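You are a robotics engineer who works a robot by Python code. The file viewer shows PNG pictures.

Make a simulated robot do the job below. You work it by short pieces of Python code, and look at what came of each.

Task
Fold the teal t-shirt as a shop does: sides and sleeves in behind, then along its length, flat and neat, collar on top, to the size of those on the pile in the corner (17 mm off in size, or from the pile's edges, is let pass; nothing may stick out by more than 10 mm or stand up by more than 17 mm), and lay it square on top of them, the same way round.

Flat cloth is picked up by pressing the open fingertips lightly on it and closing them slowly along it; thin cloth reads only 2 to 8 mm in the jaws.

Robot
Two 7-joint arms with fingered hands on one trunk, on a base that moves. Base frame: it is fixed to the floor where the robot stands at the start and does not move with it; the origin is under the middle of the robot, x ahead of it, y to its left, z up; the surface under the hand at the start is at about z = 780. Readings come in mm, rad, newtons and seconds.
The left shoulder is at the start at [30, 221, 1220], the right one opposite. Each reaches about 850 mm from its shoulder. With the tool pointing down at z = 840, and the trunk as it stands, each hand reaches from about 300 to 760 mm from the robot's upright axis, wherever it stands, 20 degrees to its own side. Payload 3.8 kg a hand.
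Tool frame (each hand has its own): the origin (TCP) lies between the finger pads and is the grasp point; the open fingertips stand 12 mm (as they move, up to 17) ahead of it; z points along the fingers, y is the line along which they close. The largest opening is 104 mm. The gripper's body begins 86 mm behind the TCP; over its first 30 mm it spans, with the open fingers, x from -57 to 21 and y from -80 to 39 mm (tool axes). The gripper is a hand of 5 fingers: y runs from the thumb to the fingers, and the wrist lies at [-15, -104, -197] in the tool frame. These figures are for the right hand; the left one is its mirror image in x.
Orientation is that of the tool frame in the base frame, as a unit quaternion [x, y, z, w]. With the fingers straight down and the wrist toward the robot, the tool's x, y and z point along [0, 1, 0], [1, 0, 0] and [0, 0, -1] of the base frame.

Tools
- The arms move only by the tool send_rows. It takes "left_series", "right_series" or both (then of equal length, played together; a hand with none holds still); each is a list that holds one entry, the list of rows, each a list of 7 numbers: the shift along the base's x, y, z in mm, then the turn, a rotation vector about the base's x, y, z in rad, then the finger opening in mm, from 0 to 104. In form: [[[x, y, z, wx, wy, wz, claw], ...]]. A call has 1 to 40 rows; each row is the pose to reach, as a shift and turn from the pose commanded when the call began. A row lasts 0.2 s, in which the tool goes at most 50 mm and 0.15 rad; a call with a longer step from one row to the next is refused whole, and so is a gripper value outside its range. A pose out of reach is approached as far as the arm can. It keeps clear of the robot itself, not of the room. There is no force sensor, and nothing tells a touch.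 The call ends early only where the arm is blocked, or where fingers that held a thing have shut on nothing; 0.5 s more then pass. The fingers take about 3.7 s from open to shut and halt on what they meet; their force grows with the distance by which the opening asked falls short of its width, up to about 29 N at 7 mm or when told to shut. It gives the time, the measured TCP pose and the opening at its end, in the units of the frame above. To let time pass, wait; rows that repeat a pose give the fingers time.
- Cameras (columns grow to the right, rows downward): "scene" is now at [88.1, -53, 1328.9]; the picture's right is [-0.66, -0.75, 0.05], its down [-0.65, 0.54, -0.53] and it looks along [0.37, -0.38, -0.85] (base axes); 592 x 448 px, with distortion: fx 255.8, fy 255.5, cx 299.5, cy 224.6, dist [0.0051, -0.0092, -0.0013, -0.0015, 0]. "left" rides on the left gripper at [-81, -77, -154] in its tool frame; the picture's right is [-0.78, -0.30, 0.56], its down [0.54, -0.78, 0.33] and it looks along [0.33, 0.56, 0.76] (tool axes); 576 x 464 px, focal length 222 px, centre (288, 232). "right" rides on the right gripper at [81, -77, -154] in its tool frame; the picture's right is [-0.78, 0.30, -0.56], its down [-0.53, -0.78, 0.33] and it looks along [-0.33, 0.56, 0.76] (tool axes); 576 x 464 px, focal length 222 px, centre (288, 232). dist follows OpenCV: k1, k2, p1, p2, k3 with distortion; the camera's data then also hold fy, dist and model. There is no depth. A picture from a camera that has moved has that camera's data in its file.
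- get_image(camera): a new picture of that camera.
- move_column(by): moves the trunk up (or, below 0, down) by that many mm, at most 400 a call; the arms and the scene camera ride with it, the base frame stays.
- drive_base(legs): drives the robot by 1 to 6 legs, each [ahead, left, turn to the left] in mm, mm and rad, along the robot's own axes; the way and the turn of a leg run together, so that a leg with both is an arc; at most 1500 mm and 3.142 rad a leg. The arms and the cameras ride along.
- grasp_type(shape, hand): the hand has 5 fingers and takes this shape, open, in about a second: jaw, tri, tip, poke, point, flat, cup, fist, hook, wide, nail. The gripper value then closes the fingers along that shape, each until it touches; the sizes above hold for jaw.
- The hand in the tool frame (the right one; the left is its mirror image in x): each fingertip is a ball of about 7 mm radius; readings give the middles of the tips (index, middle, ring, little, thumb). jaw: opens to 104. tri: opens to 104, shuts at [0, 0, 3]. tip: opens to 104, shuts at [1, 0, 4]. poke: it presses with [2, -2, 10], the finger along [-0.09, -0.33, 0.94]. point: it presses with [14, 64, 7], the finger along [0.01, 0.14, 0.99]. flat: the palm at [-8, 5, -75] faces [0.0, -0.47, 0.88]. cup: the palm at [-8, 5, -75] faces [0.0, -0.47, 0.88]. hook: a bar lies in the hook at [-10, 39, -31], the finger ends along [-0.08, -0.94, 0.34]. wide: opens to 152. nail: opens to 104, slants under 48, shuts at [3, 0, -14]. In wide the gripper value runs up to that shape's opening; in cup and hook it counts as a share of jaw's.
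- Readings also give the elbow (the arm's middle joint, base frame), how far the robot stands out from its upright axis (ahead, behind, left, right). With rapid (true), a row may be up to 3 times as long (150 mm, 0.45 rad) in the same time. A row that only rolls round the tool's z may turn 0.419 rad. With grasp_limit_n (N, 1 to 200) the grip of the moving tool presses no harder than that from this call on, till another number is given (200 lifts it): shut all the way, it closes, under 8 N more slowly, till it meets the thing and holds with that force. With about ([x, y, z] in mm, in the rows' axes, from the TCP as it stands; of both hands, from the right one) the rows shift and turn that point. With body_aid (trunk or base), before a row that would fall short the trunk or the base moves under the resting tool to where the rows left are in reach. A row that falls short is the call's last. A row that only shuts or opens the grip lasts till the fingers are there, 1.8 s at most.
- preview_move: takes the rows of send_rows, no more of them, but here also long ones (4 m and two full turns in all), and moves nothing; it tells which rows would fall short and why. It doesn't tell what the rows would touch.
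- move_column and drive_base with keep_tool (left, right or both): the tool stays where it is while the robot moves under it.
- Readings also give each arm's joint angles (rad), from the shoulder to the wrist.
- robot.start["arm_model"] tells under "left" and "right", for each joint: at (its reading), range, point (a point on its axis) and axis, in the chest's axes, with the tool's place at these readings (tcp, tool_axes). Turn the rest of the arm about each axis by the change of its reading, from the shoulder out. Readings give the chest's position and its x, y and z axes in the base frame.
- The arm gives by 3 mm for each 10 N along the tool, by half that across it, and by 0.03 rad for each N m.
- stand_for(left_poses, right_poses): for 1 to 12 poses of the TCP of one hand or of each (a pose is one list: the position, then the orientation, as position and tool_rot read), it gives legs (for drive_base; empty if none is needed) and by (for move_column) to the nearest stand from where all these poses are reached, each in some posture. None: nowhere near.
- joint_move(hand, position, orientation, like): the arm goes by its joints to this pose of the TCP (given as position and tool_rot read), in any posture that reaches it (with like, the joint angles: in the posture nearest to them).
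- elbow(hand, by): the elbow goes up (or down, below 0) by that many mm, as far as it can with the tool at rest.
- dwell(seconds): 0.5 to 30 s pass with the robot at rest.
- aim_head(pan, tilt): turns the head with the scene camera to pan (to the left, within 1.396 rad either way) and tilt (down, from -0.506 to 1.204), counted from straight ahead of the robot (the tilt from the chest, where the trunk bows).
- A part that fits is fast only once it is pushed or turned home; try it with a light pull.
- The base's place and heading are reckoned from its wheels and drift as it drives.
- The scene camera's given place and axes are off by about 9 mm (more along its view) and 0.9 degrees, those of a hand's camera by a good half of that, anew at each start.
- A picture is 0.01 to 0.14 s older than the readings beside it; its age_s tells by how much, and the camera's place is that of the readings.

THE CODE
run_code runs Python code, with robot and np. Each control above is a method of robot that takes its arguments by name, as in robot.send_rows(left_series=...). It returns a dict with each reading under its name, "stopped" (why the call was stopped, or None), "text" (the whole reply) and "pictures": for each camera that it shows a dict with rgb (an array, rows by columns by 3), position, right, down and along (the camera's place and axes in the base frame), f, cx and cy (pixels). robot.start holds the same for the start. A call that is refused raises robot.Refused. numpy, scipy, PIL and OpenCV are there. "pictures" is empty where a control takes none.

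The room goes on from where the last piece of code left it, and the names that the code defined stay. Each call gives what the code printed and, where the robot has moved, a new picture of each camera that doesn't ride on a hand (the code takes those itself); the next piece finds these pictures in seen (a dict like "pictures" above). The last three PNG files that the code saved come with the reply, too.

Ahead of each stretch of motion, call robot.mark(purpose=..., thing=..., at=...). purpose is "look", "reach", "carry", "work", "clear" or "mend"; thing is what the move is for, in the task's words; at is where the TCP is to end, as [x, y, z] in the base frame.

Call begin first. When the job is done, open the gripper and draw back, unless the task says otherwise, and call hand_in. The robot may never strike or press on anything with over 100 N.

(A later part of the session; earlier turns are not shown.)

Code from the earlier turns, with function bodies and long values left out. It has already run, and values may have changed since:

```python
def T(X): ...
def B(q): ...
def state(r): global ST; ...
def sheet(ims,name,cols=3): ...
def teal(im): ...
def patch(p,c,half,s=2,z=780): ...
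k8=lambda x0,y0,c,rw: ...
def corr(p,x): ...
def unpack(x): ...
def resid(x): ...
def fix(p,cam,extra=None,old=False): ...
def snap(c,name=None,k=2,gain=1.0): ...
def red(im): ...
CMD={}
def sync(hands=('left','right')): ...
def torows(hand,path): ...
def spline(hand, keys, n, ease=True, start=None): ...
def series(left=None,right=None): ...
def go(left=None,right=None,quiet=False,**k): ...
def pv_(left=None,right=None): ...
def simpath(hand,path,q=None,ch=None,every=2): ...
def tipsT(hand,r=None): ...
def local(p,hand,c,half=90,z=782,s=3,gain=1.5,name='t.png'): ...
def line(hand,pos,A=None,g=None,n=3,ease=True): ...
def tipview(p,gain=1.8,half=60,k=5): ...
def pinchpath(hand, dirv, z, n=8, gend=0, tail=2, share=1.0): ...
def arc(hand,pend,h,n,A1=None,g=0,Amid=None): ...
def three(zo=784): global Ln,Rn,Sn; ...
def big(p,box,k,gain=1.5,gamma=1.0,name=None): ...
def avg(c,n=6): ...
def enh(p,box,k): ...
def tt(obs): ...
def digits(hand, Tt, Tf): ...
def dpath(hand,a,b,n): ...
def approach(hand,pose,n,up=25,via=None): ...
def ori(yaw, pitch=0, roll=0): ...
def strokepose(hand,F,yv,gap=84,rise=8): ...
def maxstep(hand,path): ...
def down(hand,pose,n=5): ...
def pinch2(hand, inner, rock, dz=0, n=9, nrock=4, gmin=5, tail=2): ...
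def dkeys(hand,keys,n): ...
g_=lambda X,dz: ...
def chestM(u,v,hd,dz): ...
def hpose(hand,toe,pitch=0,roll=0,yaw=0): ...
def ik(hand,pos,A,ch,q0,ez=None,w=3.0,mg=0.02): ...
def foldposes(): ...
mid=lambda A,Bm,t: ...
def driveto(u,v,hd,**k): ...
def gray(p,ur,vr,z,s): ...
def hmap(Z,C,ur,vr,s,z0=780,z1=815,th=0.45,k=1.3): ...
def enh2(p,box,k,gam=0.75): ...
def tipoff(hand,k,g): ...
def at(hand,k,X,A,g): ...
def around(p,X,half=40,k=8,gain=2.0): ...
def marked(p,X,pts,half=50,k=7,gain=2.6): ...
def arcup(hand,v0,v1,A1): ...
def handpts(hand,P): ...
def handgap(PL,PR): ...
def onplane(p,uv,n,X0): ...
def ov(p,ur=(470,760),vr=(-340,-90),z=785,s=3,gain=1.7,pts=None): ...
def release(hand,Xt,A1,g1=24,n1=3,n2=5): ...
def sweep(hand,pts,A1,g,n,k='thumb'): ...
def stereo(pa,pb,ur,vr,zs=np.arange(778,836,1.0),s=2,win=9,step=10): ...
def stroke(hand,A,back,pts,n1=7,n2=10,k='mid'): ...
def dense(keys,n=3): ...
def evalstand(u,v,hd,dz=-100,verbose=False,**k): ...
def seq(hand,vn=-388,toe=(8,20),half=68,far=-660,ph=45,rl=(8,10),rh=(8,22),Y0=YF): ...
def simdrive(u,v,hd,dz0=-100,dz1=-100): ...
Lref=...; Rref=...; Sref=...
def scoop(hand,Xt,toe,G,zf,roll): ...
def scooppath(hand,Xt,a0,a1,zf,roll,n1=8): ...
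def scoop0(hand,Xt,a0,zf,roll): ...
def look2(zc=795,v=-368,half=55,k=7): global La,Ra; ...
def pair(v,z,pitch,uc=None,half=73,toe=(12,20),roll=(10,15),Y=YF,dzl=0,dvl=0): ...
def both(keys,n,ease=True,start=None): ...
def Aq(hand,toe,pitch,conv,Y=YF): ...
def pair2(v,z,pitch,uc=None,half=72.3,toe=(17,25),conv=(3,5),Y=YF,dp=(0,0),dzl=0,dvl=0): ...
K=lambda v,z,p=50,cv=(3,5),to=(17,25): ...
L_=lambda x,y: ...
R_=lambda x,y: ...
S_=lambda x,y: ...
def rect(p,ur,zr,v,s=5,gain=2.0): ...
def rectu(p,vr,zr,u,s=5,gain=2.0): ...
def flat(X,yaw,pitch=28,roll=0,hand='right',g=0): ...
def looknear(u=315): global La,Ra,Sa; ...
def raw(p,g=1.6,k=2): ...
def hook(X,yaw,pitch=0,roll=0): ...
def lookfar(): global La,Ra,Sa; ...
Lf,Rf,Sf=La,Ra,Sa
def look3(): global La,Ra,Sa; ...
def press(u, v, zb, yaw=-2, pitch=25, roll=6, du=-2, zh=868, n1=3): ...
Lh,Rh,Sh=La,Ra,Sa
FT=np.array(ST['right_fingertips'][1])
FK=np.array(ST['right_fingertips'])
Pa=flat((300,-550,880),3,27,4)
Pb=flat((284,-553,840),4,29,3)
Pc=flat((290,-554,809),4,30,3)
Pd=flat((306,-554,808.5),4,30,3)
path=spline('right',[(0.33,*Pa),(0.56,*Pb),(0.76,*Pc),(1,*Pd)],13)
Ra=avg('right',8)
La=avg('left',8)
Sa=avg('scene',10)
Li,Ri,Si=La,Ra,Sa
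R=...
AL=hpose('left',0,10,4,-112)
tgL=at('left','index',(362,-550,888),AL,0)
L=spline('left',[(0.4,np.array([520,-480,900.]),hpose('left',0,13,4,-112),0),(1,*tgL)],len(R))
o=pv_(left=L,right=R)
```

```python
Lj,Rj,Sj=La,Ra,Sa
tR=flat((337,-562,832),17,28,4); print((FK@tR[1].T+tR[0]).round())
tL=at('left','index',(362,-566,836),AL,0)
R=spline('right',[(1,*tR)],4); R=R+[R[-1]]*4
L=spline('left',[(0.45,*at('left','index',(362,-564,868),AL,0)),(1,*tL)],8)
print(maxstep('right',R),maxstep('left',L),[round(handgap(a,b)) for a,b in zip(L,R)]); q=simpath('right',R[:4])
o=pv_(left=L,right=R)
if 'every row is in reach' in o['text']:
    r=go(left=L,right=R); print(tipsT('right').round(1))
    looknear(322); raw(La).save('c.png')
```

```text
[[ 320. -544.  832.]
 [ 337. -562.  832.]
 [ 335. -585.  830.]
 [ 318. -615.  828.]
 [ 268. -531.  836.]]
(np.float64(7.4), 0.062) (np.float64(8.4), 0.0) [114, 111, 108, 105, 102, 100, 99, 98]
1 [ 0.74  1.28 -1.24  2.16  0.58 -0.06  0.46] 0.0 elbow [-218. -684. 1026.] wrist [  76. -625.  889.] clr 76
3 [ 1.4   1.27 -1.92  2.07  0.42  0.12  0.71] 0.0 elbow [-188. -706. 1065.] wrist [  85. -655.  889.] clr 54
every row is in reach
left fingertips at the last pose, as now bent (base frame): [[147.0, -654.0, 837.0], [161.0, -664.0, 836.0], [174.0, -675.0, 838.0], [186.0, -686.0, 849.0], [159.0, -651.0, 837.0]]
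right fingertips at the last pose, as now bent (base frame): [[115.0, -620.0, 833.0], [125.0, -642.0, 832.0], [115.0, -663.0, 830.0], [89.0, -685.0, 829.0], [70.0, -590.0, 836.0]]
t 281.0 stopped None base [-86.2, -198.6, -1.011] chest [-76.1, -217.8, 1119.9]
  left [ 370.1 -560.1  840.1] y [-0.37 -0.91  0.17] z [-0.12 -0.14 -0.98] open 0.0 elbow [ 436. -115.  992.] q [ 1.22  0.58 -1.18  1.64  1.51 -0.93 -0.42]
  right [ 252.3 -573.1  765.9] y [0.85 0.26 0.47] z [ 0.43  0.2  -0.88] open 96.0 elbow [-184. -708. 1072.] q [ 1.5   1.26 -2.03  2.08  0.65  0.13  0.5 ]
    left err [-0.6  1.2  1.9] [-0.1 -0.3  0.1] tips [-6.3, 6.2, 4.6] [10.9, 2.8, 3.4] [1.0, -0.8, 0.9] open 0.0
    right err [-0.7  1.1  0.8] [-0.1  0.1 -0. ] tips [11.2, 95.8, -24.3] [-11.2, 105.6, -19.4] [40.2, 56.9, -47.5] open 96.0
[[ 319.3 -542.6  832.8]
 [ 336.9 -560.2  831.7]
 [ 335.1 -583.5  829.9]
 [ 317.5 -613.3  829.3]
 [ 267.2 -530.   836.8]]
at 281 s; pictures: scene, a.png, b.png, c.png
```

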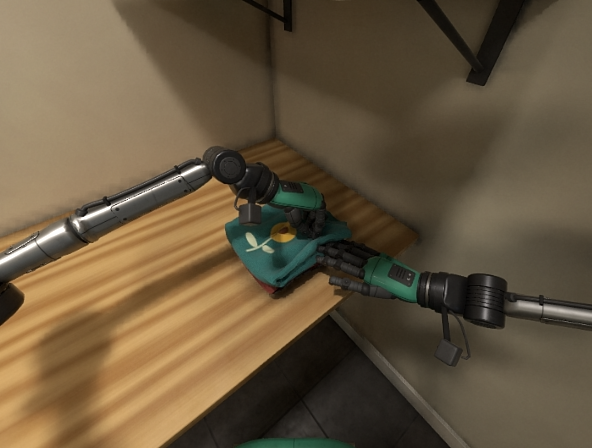

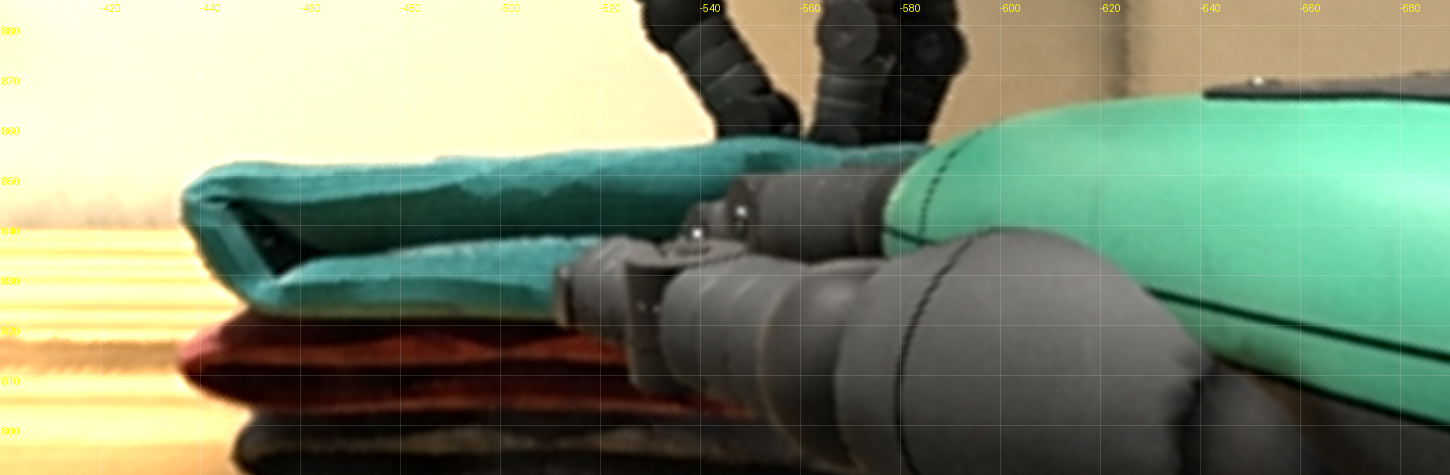

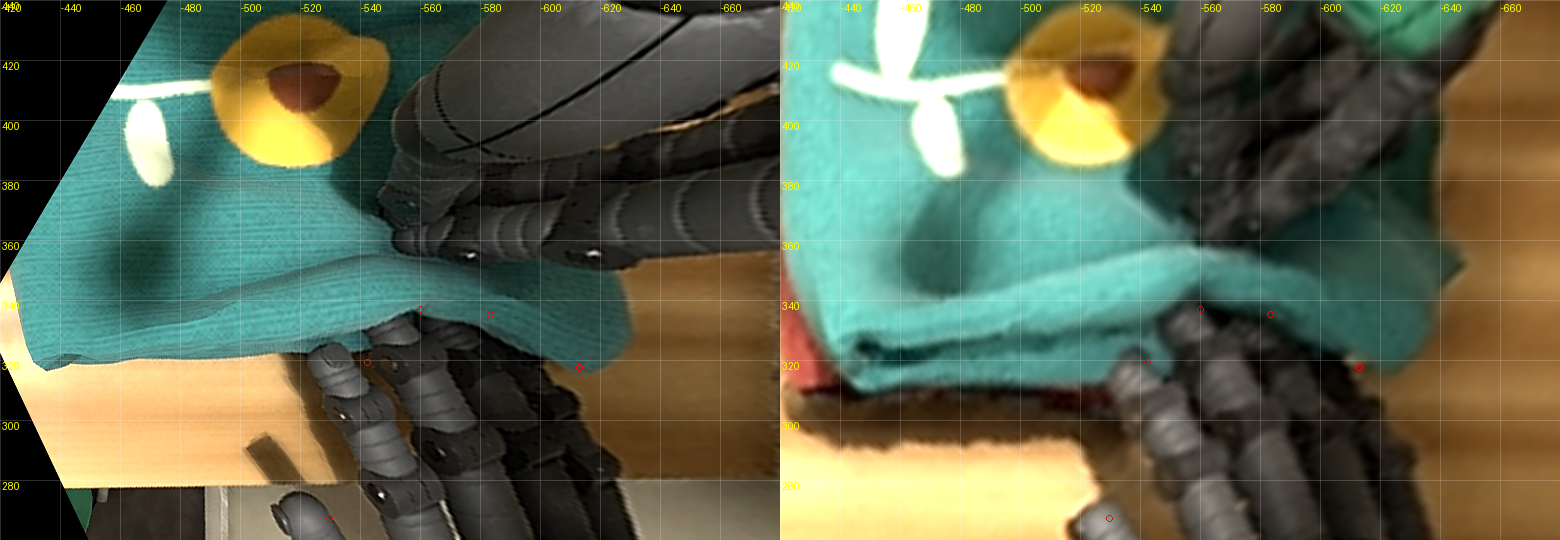

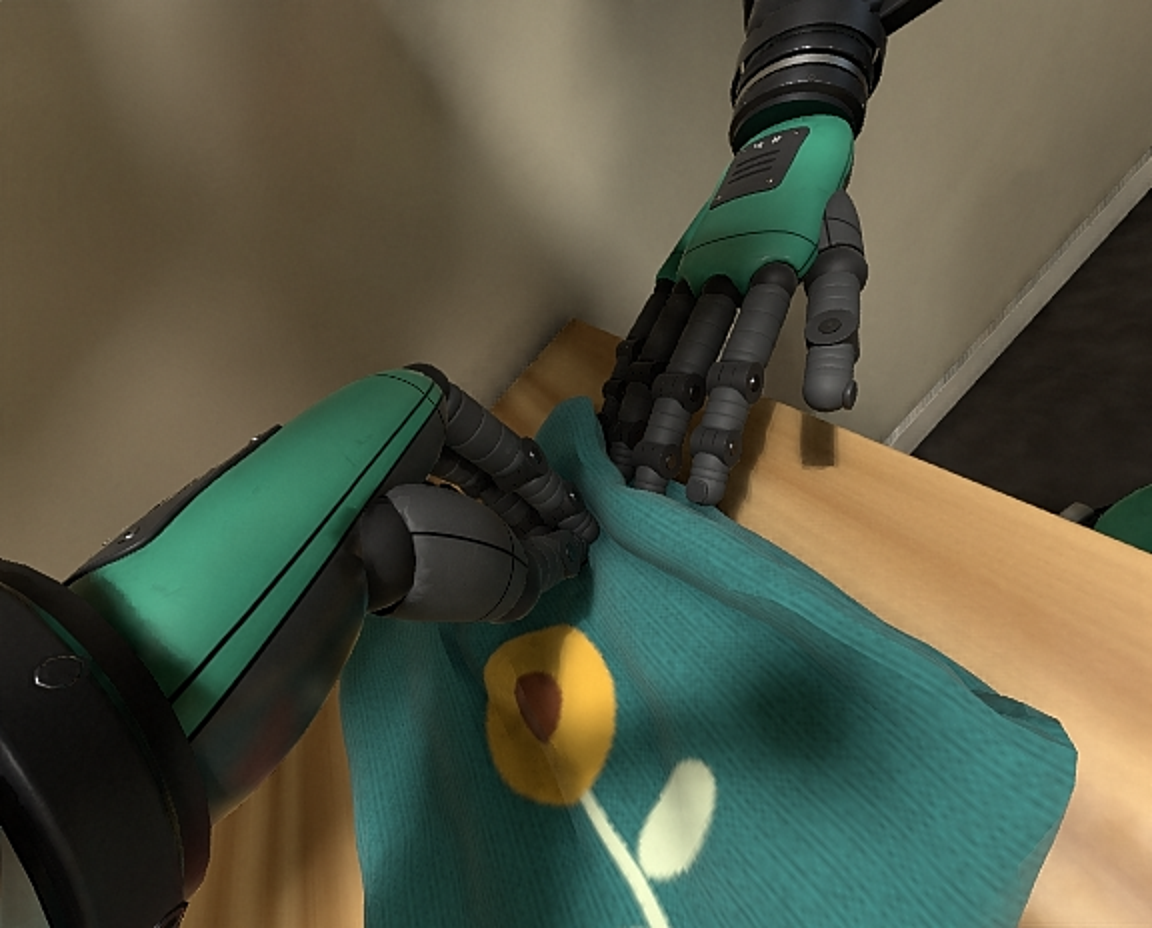

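```python
R=spline('right',[(0.5,*flat((303,-566,834),10,27.5,4)),(1,*flat((305,-560,872),2,25,5))],8); R=R+[R[-1]]*6
pl,Al,_=CMD['left']
tL=at('left','mid',(440,-545,893),AL,0)
L=[(pl,Al,0)]*6+spline('left',[(0.45,pl+[1,0,32],Al,0),(1,*tL)],8)
print(maxstep('right',R),maxstep('left',L),[round(handgap(a,b)) for a,b in zip(L,R)]); q=simpath('right',R[:8],every=1)
o=pv_(left=L,right=R)
```

```text
(np.float64(14.2), 0.043) (np.float64(22.6), 0.0) [107, 118, 128, 132, 131, 129, 127, 127, 130, 132, 143, 163, 185, 201]
0 [ 1.44  1.3  -1.97  2.1   0.68  0.12  0.46] 0.0 elbow [-195. -704. 1070.] wrist [  75. -652.  889.] clr 56
1 [ 1.31  1.35 -1.85  2.14  0.74  0.09  0.37] 0.0 elbow [-212. -697. 1066.] wrist [  62. -646.  890.] clr 63
2 [ 1.01  1.4  -1.56  2.18  0.86  0.05  0.21] 0.0 elbow [-230. -688. 1059.] wrist [  49. -637.  891.] clr 72
3 [ 0.47  1.39 -1.01  2.22  0.75 -0.02  0.27] 0.0 elbow [-247. -674. 1043.] wrist [  42. -628.  893.] clr 86
4 [ 0.2   1.36 -0.72  2.27  0.6  -0.11  0.41] 0.0 elbow [-257. -665. 1032.] wrist [  42. -617.  902.] clr 95
5 [ 0.06  1.34 -0.55  2.33  0.51 -0.19  0.52] 0.0 elbow [-264. -659. 1028.] wrist [  41. -606.  916.] clr 101
6 [-0.02  1.33 -0.45  2.39  0.45 -0.27  0.59] 0.0 elbow [-268. -656. 1028.] wrist [  41. -596.  931.] clr 104
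7 [-0.06  1.33 -0.4   2.43  0.42 -0.32  0.64] 0.0 elbow [-270. -654. 1028.] wrist [  41. -588.  943.] clr 106
every row is in reach
left fingertips at the last pose, as now bent (base frame): [[221.0, -655.0, 894.0], [236.0, -664.0, 894.0], [251.0, -673.0, 895.0], [262.0, -684.0, 906.0], [231.0, -655.0, 896.0]]
right fingertips at the last pose, as now bent (base frame): [[91.0, -605.0, 873.0], [96.0, -630.0, 871.0], [80.0, -648.0, 870.0], [50.0, -662.0, 870.0], [56.0, -566.0, 880.0]]
at 281 s; pictures: scene
```

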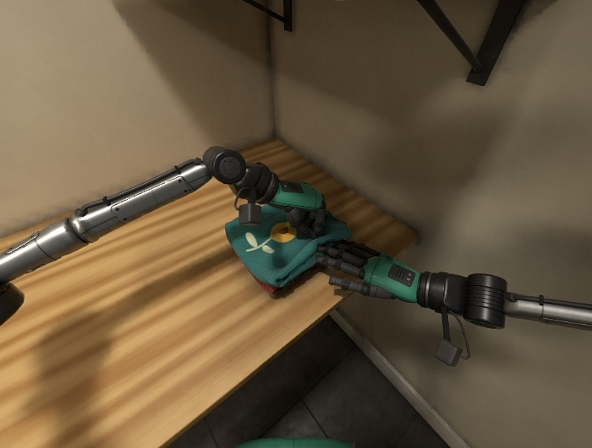

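```python
R=spline('right',[(0.55,*flat((299,-566,834),10,27.5,4)),(1,*flat((299,-560,868),3,25,5))],9); R=R+[R[-1]]*5
robot.mark(purpose='mend',thing='near side fold of the teal t-shirt',at=B(R[-1][0]).tolist())
r=go(left=L,right=R)
Ra=avg('right',8); La=avg('left',8); Sa=avg('scene',10)
sheet([rectu(Ra,(-690,-400),(770,885),320,5,3.0)],'a.png',1)
sheet([ov(La,z=843,ur=(280,540),vr=(-680,-400),s=3,gain=2.4),ov(Sa,z=825,ur=(280,540),vr=(-680,-400),s=3,gain=2.2)],'b.png',2); raw(La).save('c.png')
print(T(np.array(Ra['position'])),T(np.array(La['position'])))
```

```text
t 284.8 stopped None base [-86.2, -198.6, -1.011] chest [-75.9, -218.1, 1120.2]
  left [ 440.4 -535.9  896.9] y [-0.37 -0.91  0.17] z [-0.13 -0.14 -0.98] open 0.0 elbow [ 448. -102. 1018.] q [ 1.3   0.64 -1.07  1.54  1.68 -1.09 -0.57]
  right [ 209.6 -550.8  806.6] y [0.9  0.05 0.42] z [ 0.42  0.11 -0.9 ] open 96.0 elbow [-276. -652. 1034.] q [-0.17  1.34 -0.3   2.43  0.46 -0.28  0.59]
    left err [-0.4  1.1  1.1] [-0.1 -0.2  0.1] tips [-7.0, 6.2, 4.3] [11.2, 2.5, 4.7] [1.1, -2.6, 1.8] open 0.0
    right err [-1.4  0.5  0.8] [-0.2 -0.1  0. ] tips [11.2, 95.8, -24.3] [-11.2, 105.6, -19.4] [40.2, 56.9, -47.5] open 96.0
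[  68.83060414 -489.18967673  916.75246831] [ 413.22354538 -416.20090682 1035.93715757]
at 285 s; pictures: scene, a.png, b.png, c.png
```

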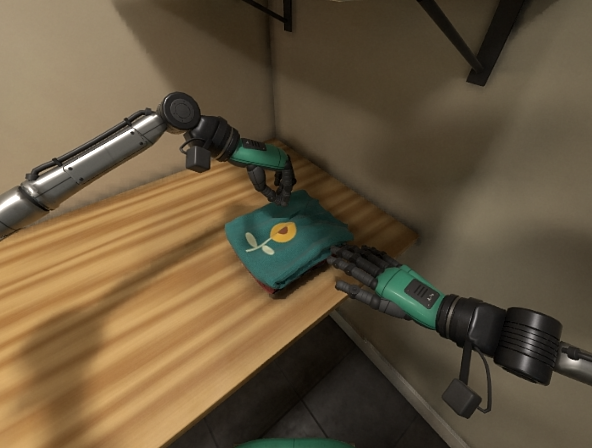

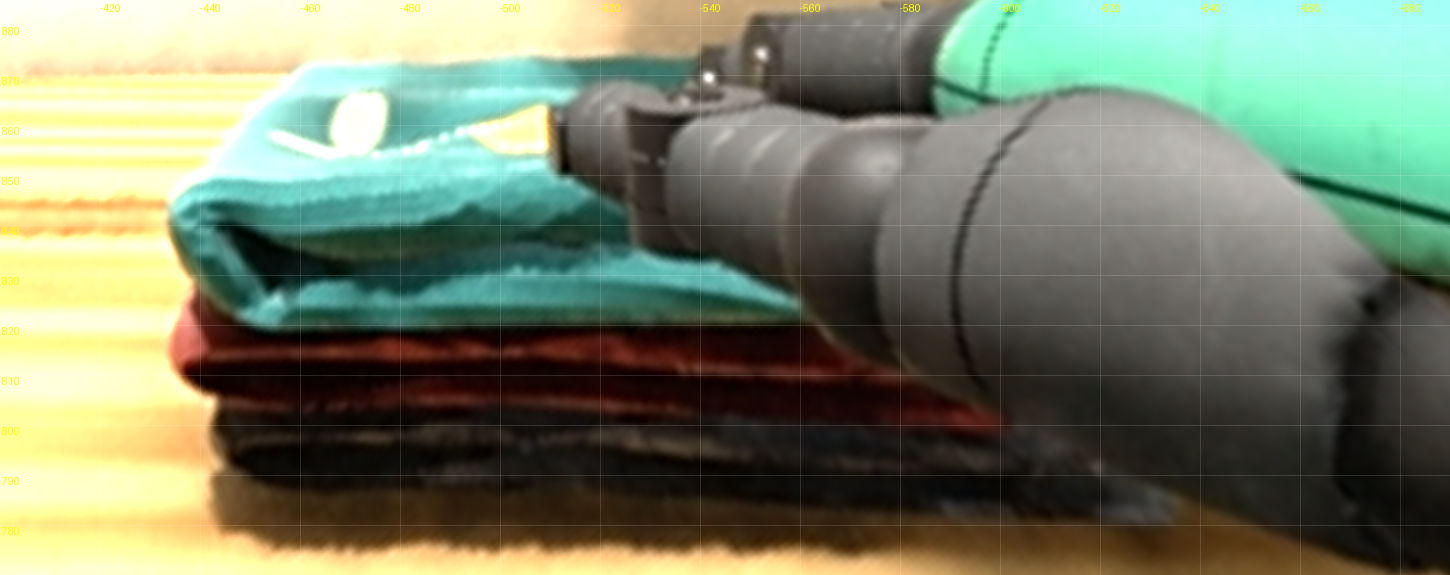

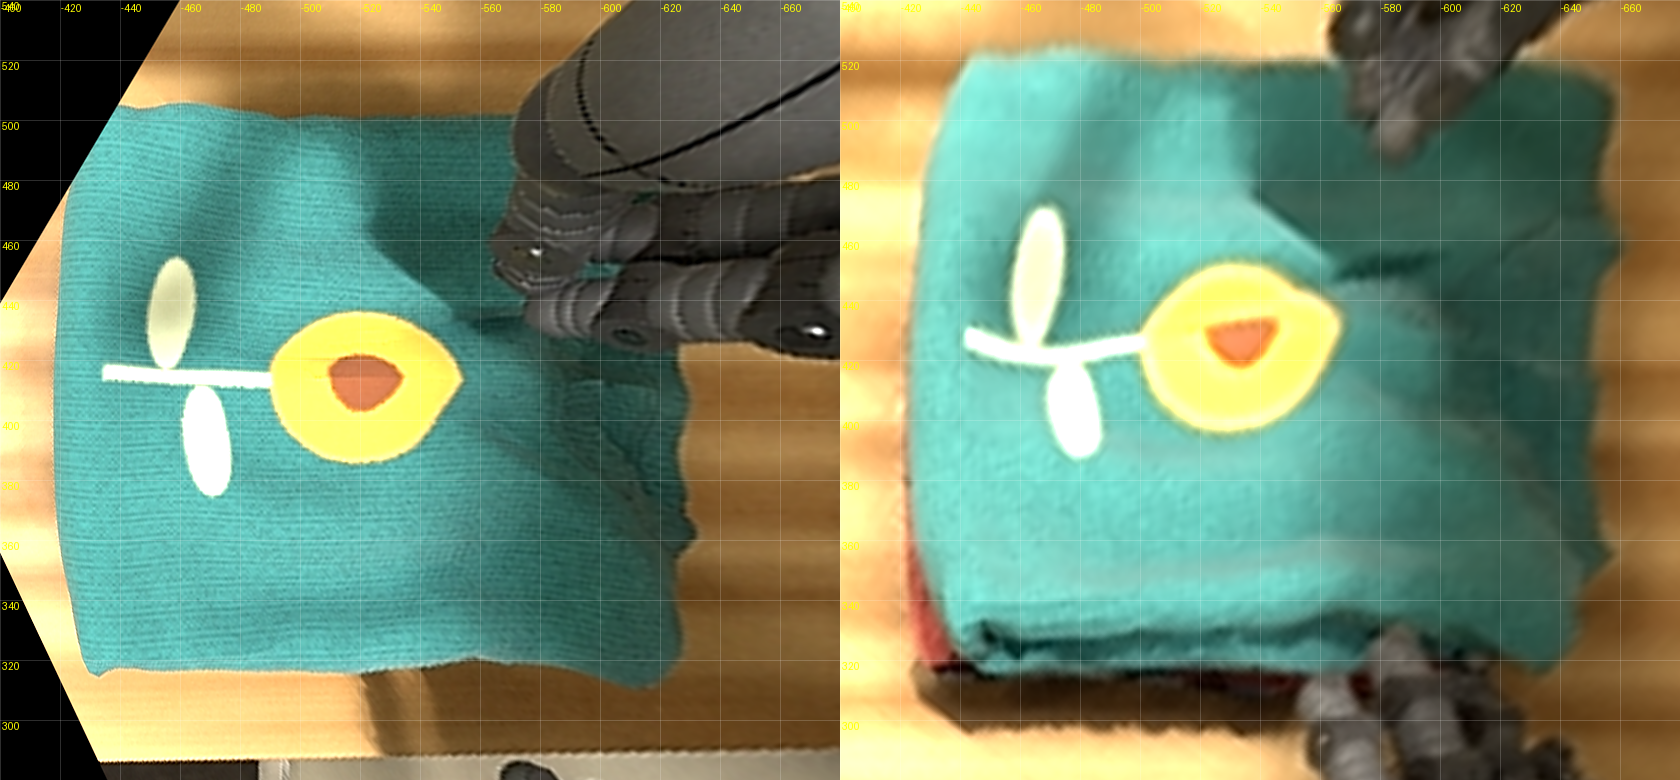

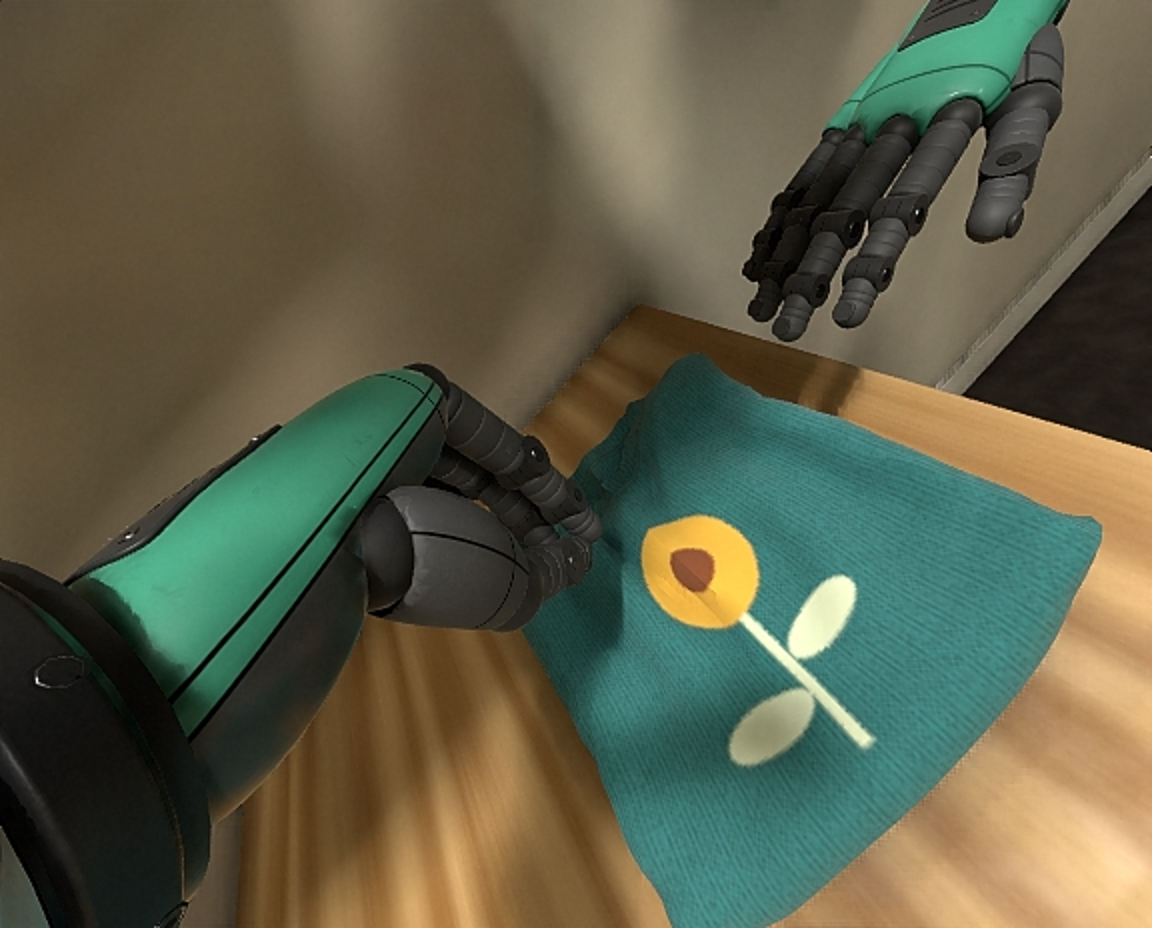

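```python
Lk,Rk,Sk=La,Ra,Sa
tL=(np.array([545,-480,898.]),hpose('left',0,14,6,-112),0)
L=spline('left',[(1,*tL)],6)
R=spline('right',[(0.5,*flat((318,-556,876),1,27,5)),(1,*flat((343,-550,874),0,29,5))],6)
print(maxstep('right',R),maxstep('left',L),[round(handgap(a,b)) for a,b in zip(L,R)]); o=pv_(left=L,right=R)
robot.mark(purpose='work',thing='teal t-shirt (press it flat)',at=B(R[-1][0]).tolist())
r=go(left=L,right=R)
Ra=avg('right',8); La=avg('left',8); Sa=avg('scene',10)
Z,C=stereo(Lk,La,(310,510),(-640,-420),zs=np.arange(822,864,1.0),s=2,win=7,step=10)
sheet([ov(Lk,z=843,ur=(280,540),vr=(-680,-400),s=3,gain=2.4),ov(La,z=843,ur=(280,540),vr=(-680,-400),s=3,gain=2.4)],'b.png',2)
```

```text
(np.float64(10.9), 0.02) (np.float64(24.2), 0.016) [216, 228, 242, 254, 265, 272]
every row is in reach
left fingertips at the last pose, as now bent (base frame): [[338.0, -636.0, 897.0], [353.0, -647.0, 895.0], [365.0, -659.0, 897.0], [378.0, -669.0, 908.0], [350.0, -635.0, 896.0]]
right fingertips at the last pose, as now bent (base frame): [[131.0, -609.0, 875.0], [135.0, -633.0, 874.0], [119.0, -651.0, 872.0], [88.0, -664.0, 870.0], [97.0, -568.0, 878.0]]
t 286.5 stopped None base [-86.2, -198.6, -1.011] chest [-75.7, -217.8, 1120.9]
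  left [ 544.8 -478.8  898.2] y [-0.36 -0.9   0.24] z [-0.18 -0.19 -0.96] open 0.0 elbow [ 449.  -82. 1023.] q [ 1.28  0.7  -0.95  1.24  1.9  -1.25 -0.94]
  right [ 259.6 -535.8  806.2] y [0.88 0.   0.48] z [ 0.48  0.09 -0.87] open 96.0 elbow [-249. -627.  955.] q [ 0.06  1.05 -0.51  2.36  0.41 -0.44  0.48]
    left err [-0.2  1.2  0.2] [-0.2 -0.1  0.2] tips [-7.0, 6.2, 4.3] [10.9, 3.3, 2.9] [1.1, -2.6, 1.8] open 0.0
    right err [-0.5  0.9  0.3] [-0.1  0.4  0.1] tips [11.2, 95.8, -24.3] [-11.2, 105.6, -19.4] [40.2, 56.9, -47.5] open 96.0
      -425  -435  -445  -455  -465  -475  -485  -495  -505  -515  -525  -535  -545  -555  -565  -575  -585  -595  -605  -615  -625  -635
 505     .     .     .     .     .    64    64    61    62     .     .     .     .     .     .     .     .     .     .     .     .     .
 495    49    49     .     .     .     .     .     .     .     .     .     .     .     .     .     .     .     .     .     .     .     .
 485     .    50     .     .     .    62     .     .     .     .     .     .     .     .     .     .     .     .     .     .     .     .
 475    56     .    64    63    62    61    61     .     .     .     .     .     .     .     .     .     .     .     .     .     .     .
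 465     .    64    64    64    63     .    61    61    61     .     .     .     .    60     .     .     .     .     .     .     .     .
 455     .    65    64    65    65    64     .     .     .     .     .     .     .     .     .     .     .     .     .     .     .     .
 445     .    65    63    64    64    65    66    67    66     .     .     .     .     .     .     .     .     .     .     .     .     .
 435     .     .    60    60    60     .     .    61    63    64    64    62    61     .    61     .     .     .     .     .     .     .
 425    62    61    58    56    56    57    59    59    61    60    60    62    62    63     .     .    66     .     .     .     .     .
 415    61    60    58    56    55    57    61    61    65    61    66    67    67    68     .     .     .     .     .     .    53    53
 405     .    61    58    56    55    58    62    63    66    65    64    65    64     .     .     .     .     .     .     .    53    76
 395     .    62     .    59    59    57    58    62    62    63    63    63    63     .     .    60     .     .     .     .     .    73
 385     .    62    61    63    62    61    60    60    62    62    62    64     .     .     .     .     .     .    66     .     .     .
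 375     .    62    62    64    65    65     .     .     .     .     .     .     .     .     .     .     .     .    63     .     .    46
 365     .    63    63     .    65     .    67    68    68     .     .     .     .     .     .     .     .     .     .     .     .     .
 355     .     .    64    64    64     .     .     .     .     .     .     .     .     .     .     .     .     .     .     .     .     .
 345     .    68     .    66     .     .    63     .     .     .     .     .     .     .     .     .     .     .     .     .     .    70
 335    61     .     .     .     .     .     .     .     .     .     .     .     .     .     .     .     .     .     .     .     .     .
 325    61     .     .     .    68     .     .     .     .     .     .     .     .     .     .    75     .     .     .     .     .    57
 315    58     .     .    67    67    67    66    69    83     .     .     .     .     .     .     .     .     .     .     .     .     .
at 286 s; pictures: scene, b.png
```

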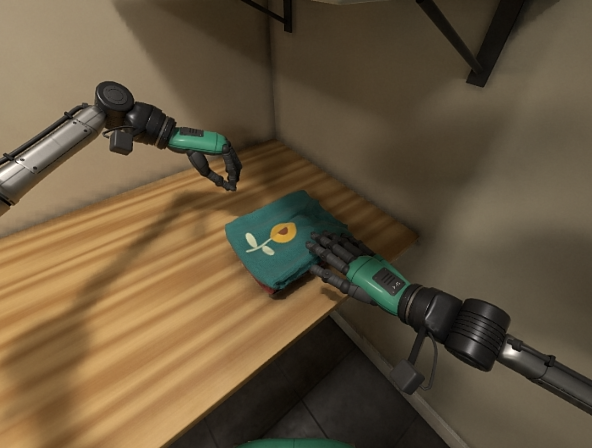

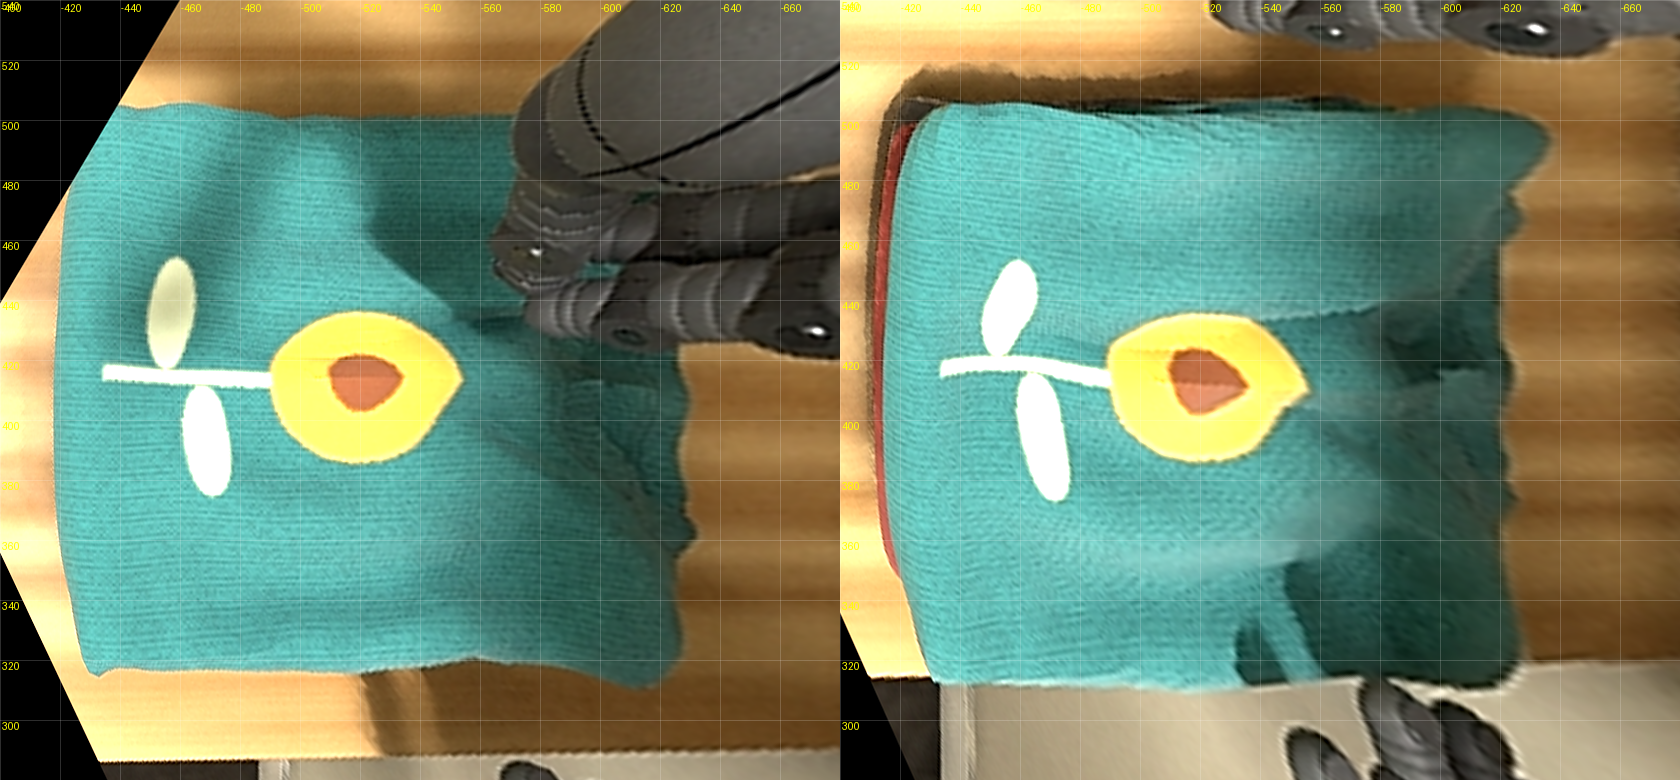

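```python
Ll,Rl,Sl=La,Ra,Sa
pa=press(352,-550,828,yaw=1,pitch=31,roll=3,du=2)
pb=press(354,-472,828,yaw=1,pitch=31,roll=3,du=2)
mid_=[flat((351,-540,871),1,31,3),flat((351,-512,876),1,31,3),flat((351,-484,873),1,31,3)]
path=pa+mid_+pb+[flat((352,-474,872),1,31,3),flat((345,-480,884),1,29,3)]
print((FK@pa[4][1].T+pa[4][0]).round())
print(len(path),maxstep('right',path),min(handgap(CMD['left'],b) for b in path)); q=simpath('right',path,every=4); o=pv_(right=path)
if 'every row is in reach' in o['text']:
    robot.mark(purpose='work',thing='teal t-shirt (press it flat)',at=B(pb[4][0]).tolist())
    r=go(right=path)
    Ra=avg('right',8); La=avg('left',8); Sa=avg('scene',10)
    sheet([rectu(Ra,(-690,-400),(770,885),318,5,3.0)],'a.png',1)
    sheet([ov(Ll,z=843,ur=(280,540),vr=(-680,-400),s=3,gain=2.4),ov(La,z=843,ur=(280,540),vr=(-680,-400),s=3,gain=2.4)],'b.png',2); raw(Ra).save('c.png')
    print(T(np.array(Ra['position'])))
```

```text
[[ 341. -528.  827.]
 [ 352. -550.  828.]
 [ 344. -572.  826.]
 [ 319. -595.  823.]
 [ 294. -501.  828.]]
21 (np.float64(28.4), 0.046) 258.643468556502
3 [ 0.04  0.93 -0.57  2.21  0.31 -0.31  0.41] 0.0 elbow [-241. -606.  926.] wrist [  82. -567.  874.] clr 154
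7 [ 0.06  0.97 -0.54  2.28  0.34 -0.37  0.43] 0.0 elbow [-243. -614.  935.] wrist [  82. -567.  901.] clr 146
11 [-0.05  0.76 -0.61  2.4   0.09 -0.55  0.42] 0.0 elbow [-240. -560.  891.] wrist [  82. -489.  908.] clr 200
15 [-0.07  0.72 -0.63  2.29  0.05 -0.45  0.4 ] 0.0 elbow [-240. -549.  885.] wrist [  84. -489.  871.] clr 211
19 [-0.04  0.77 -0.6   2.41  0.11 -0.57  0.42] 0.0 elbow [-239. -564.  892.] wrist [  82. -491.  915.] clr 196
every row is in reach
right fingertips at the last pose, as now bent (base frame): [[157.0, -544.0, 884.0], [161.0, -568.0, 884.0], [145.0, -586.0, 883.0], [114.0, -599.0, 881.0], [123.0, -503.0, 887.0]]
t 291.9 stopped None base [-86.2, -198.6, -1.011] chest [-75.8, -217.7, 1120.7]
  left [ 544.7 -478.9  898.7] y [-0.36 -0.9   0.24] z [-0.18 -0.19 -0.97] open 0.0 elbow [ 450.  -83. 1023.] q [ 1.29  0.7  -0.95  1.24  1.9  -1.25 -0.94]
  right [ 262.3 -468.9  816.5] y [0.87 0.02 0.48] z [ 0.48  0.06 -0.87] open 0.0 elbow [-240. -584.  906.] q [ 0.    0.84 -0.59  2.48  0.16 -0.64  0.46]
    right err [0.1 0.  1. ] [-0.1  0.1  0.2] tips [11.4, 97.4, -25.9] [-11.2, 105.6, -19.4] [40.2, 56.9, -47.5] open 0.0
[ 117.39782777 -397.30586945  914.86109929]
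at 292 s; pictures: scene, a.png, b.png, c.png
```

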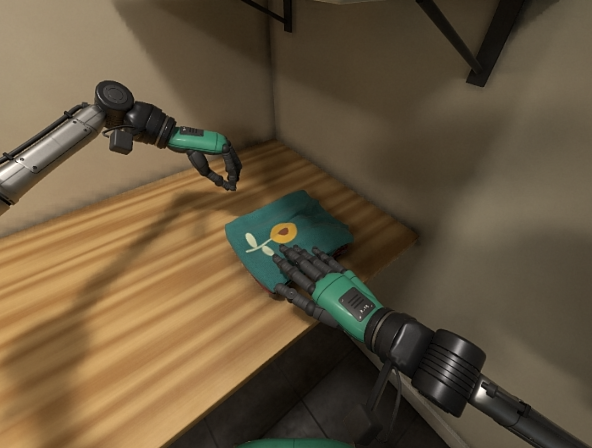

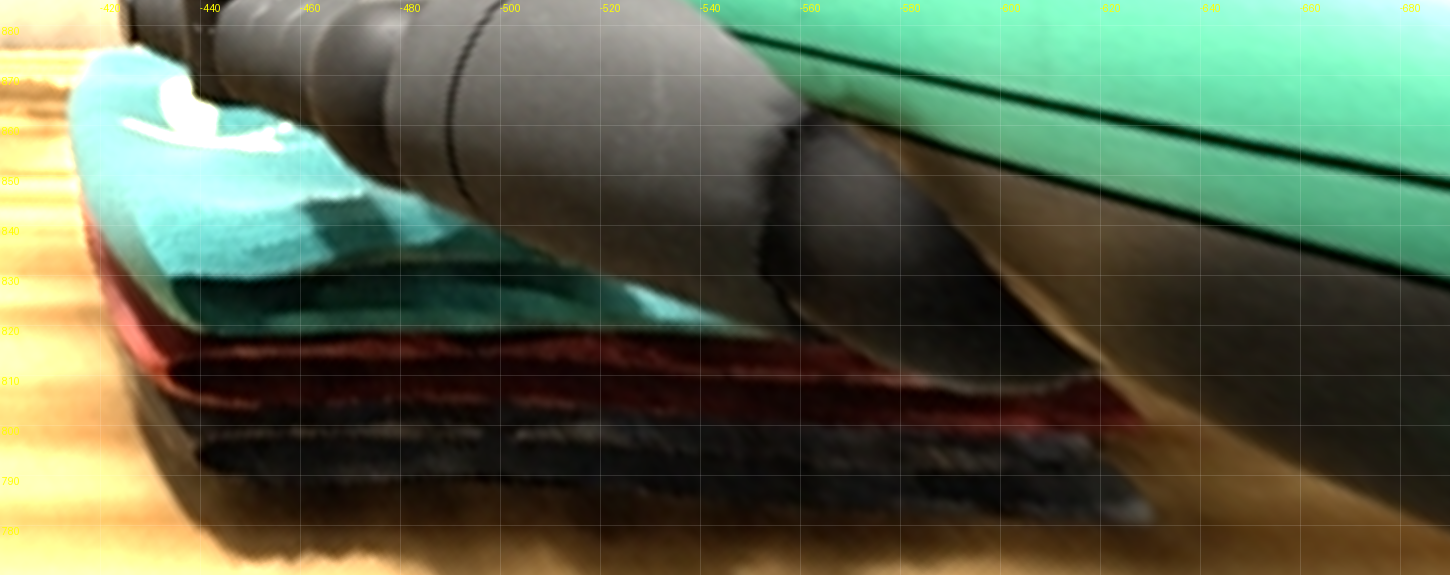

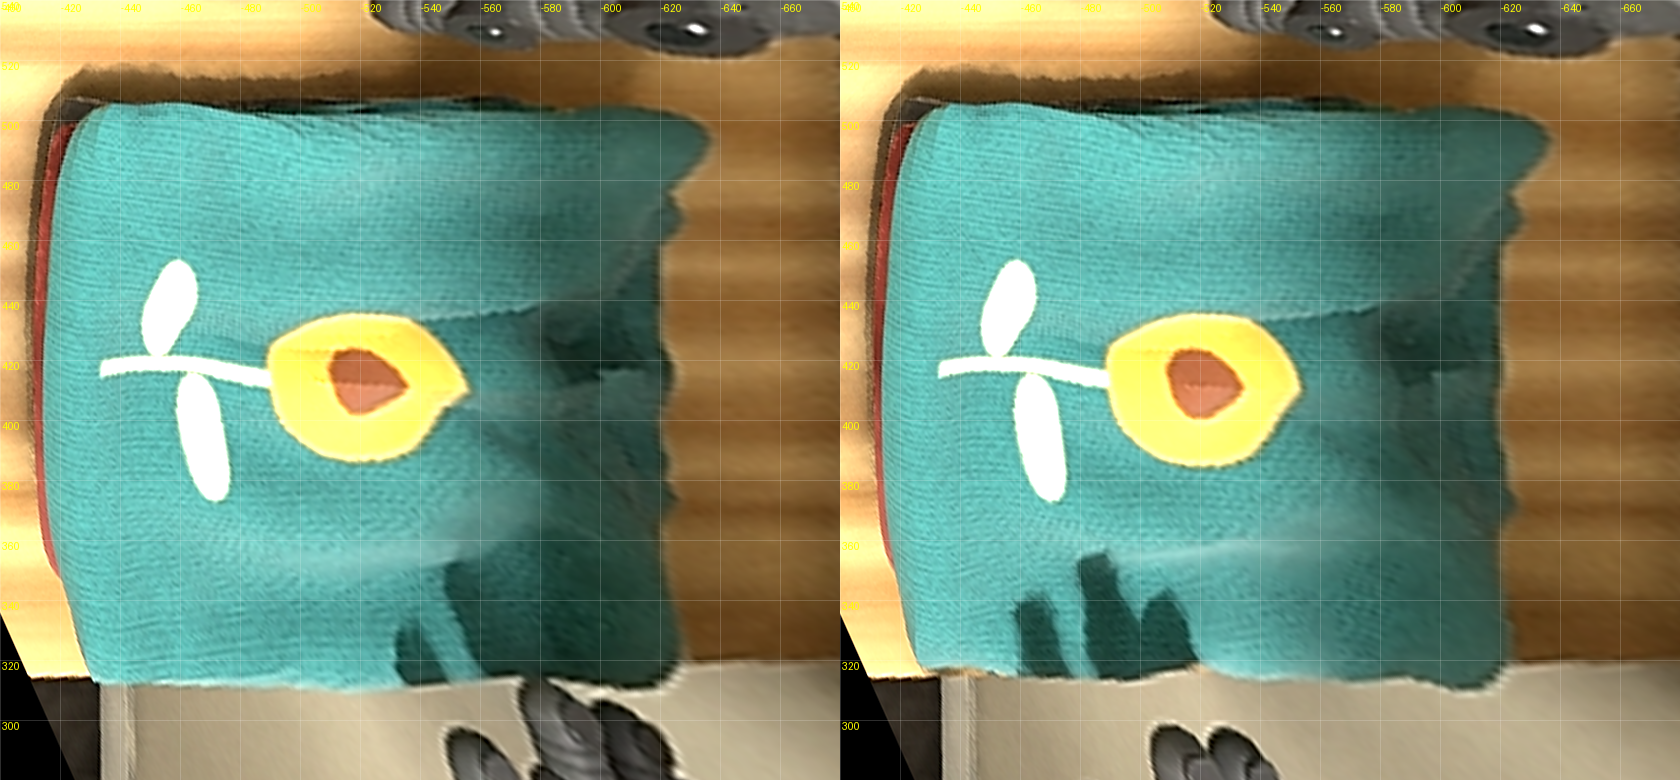

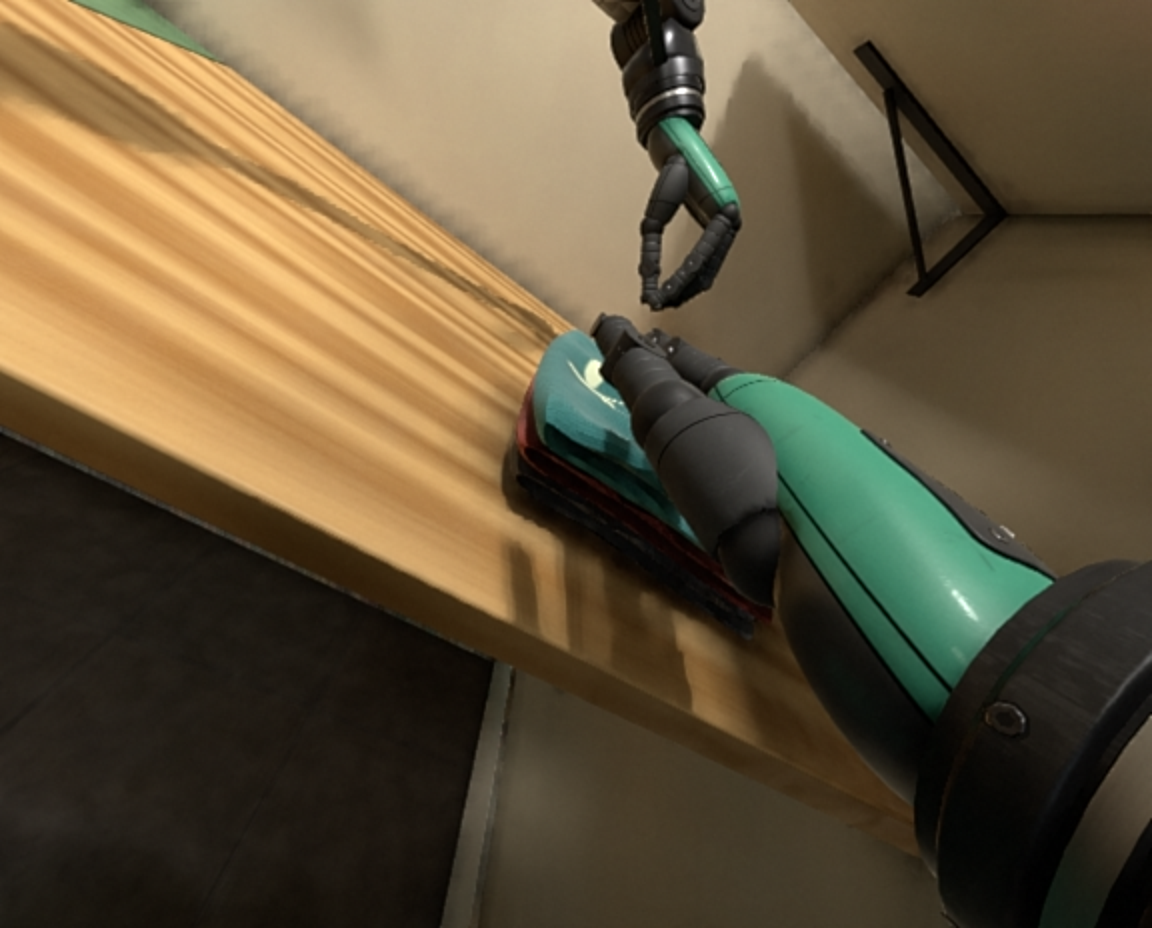

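```python
Lm,Rm,Sm=La,Ra,Sa
for n,p in (('Lref',Lref),('Rref',Rref),('Sref',Sref),('Sm',Sm),('Lm',Lm)): print(n,T(np.array(p['position'])).round())
sheet([ov(p,z=815,ur=(280,540),vr=(-690,-400),s=2.7,gain=2.4) for p in (Lref,Rref,Sref)],'a.png',2)
sheet([ov(p,z=826,ur=(280,540),vr=(-690,-400),s=2.9,gain=2.4) for p in (Lm,Sm,Lk,Sk)],'b.png',2)
```

```text
Lref [ 401. -277. 1019.]
Rref [ 398. -406. 1027.]
Sref [ 149. -223. 1235.]
Sm [ 115. -327. 1235.]
Lm [ 526. -352. 1033.]
at 292 s; pictures: a.png, b.png
```

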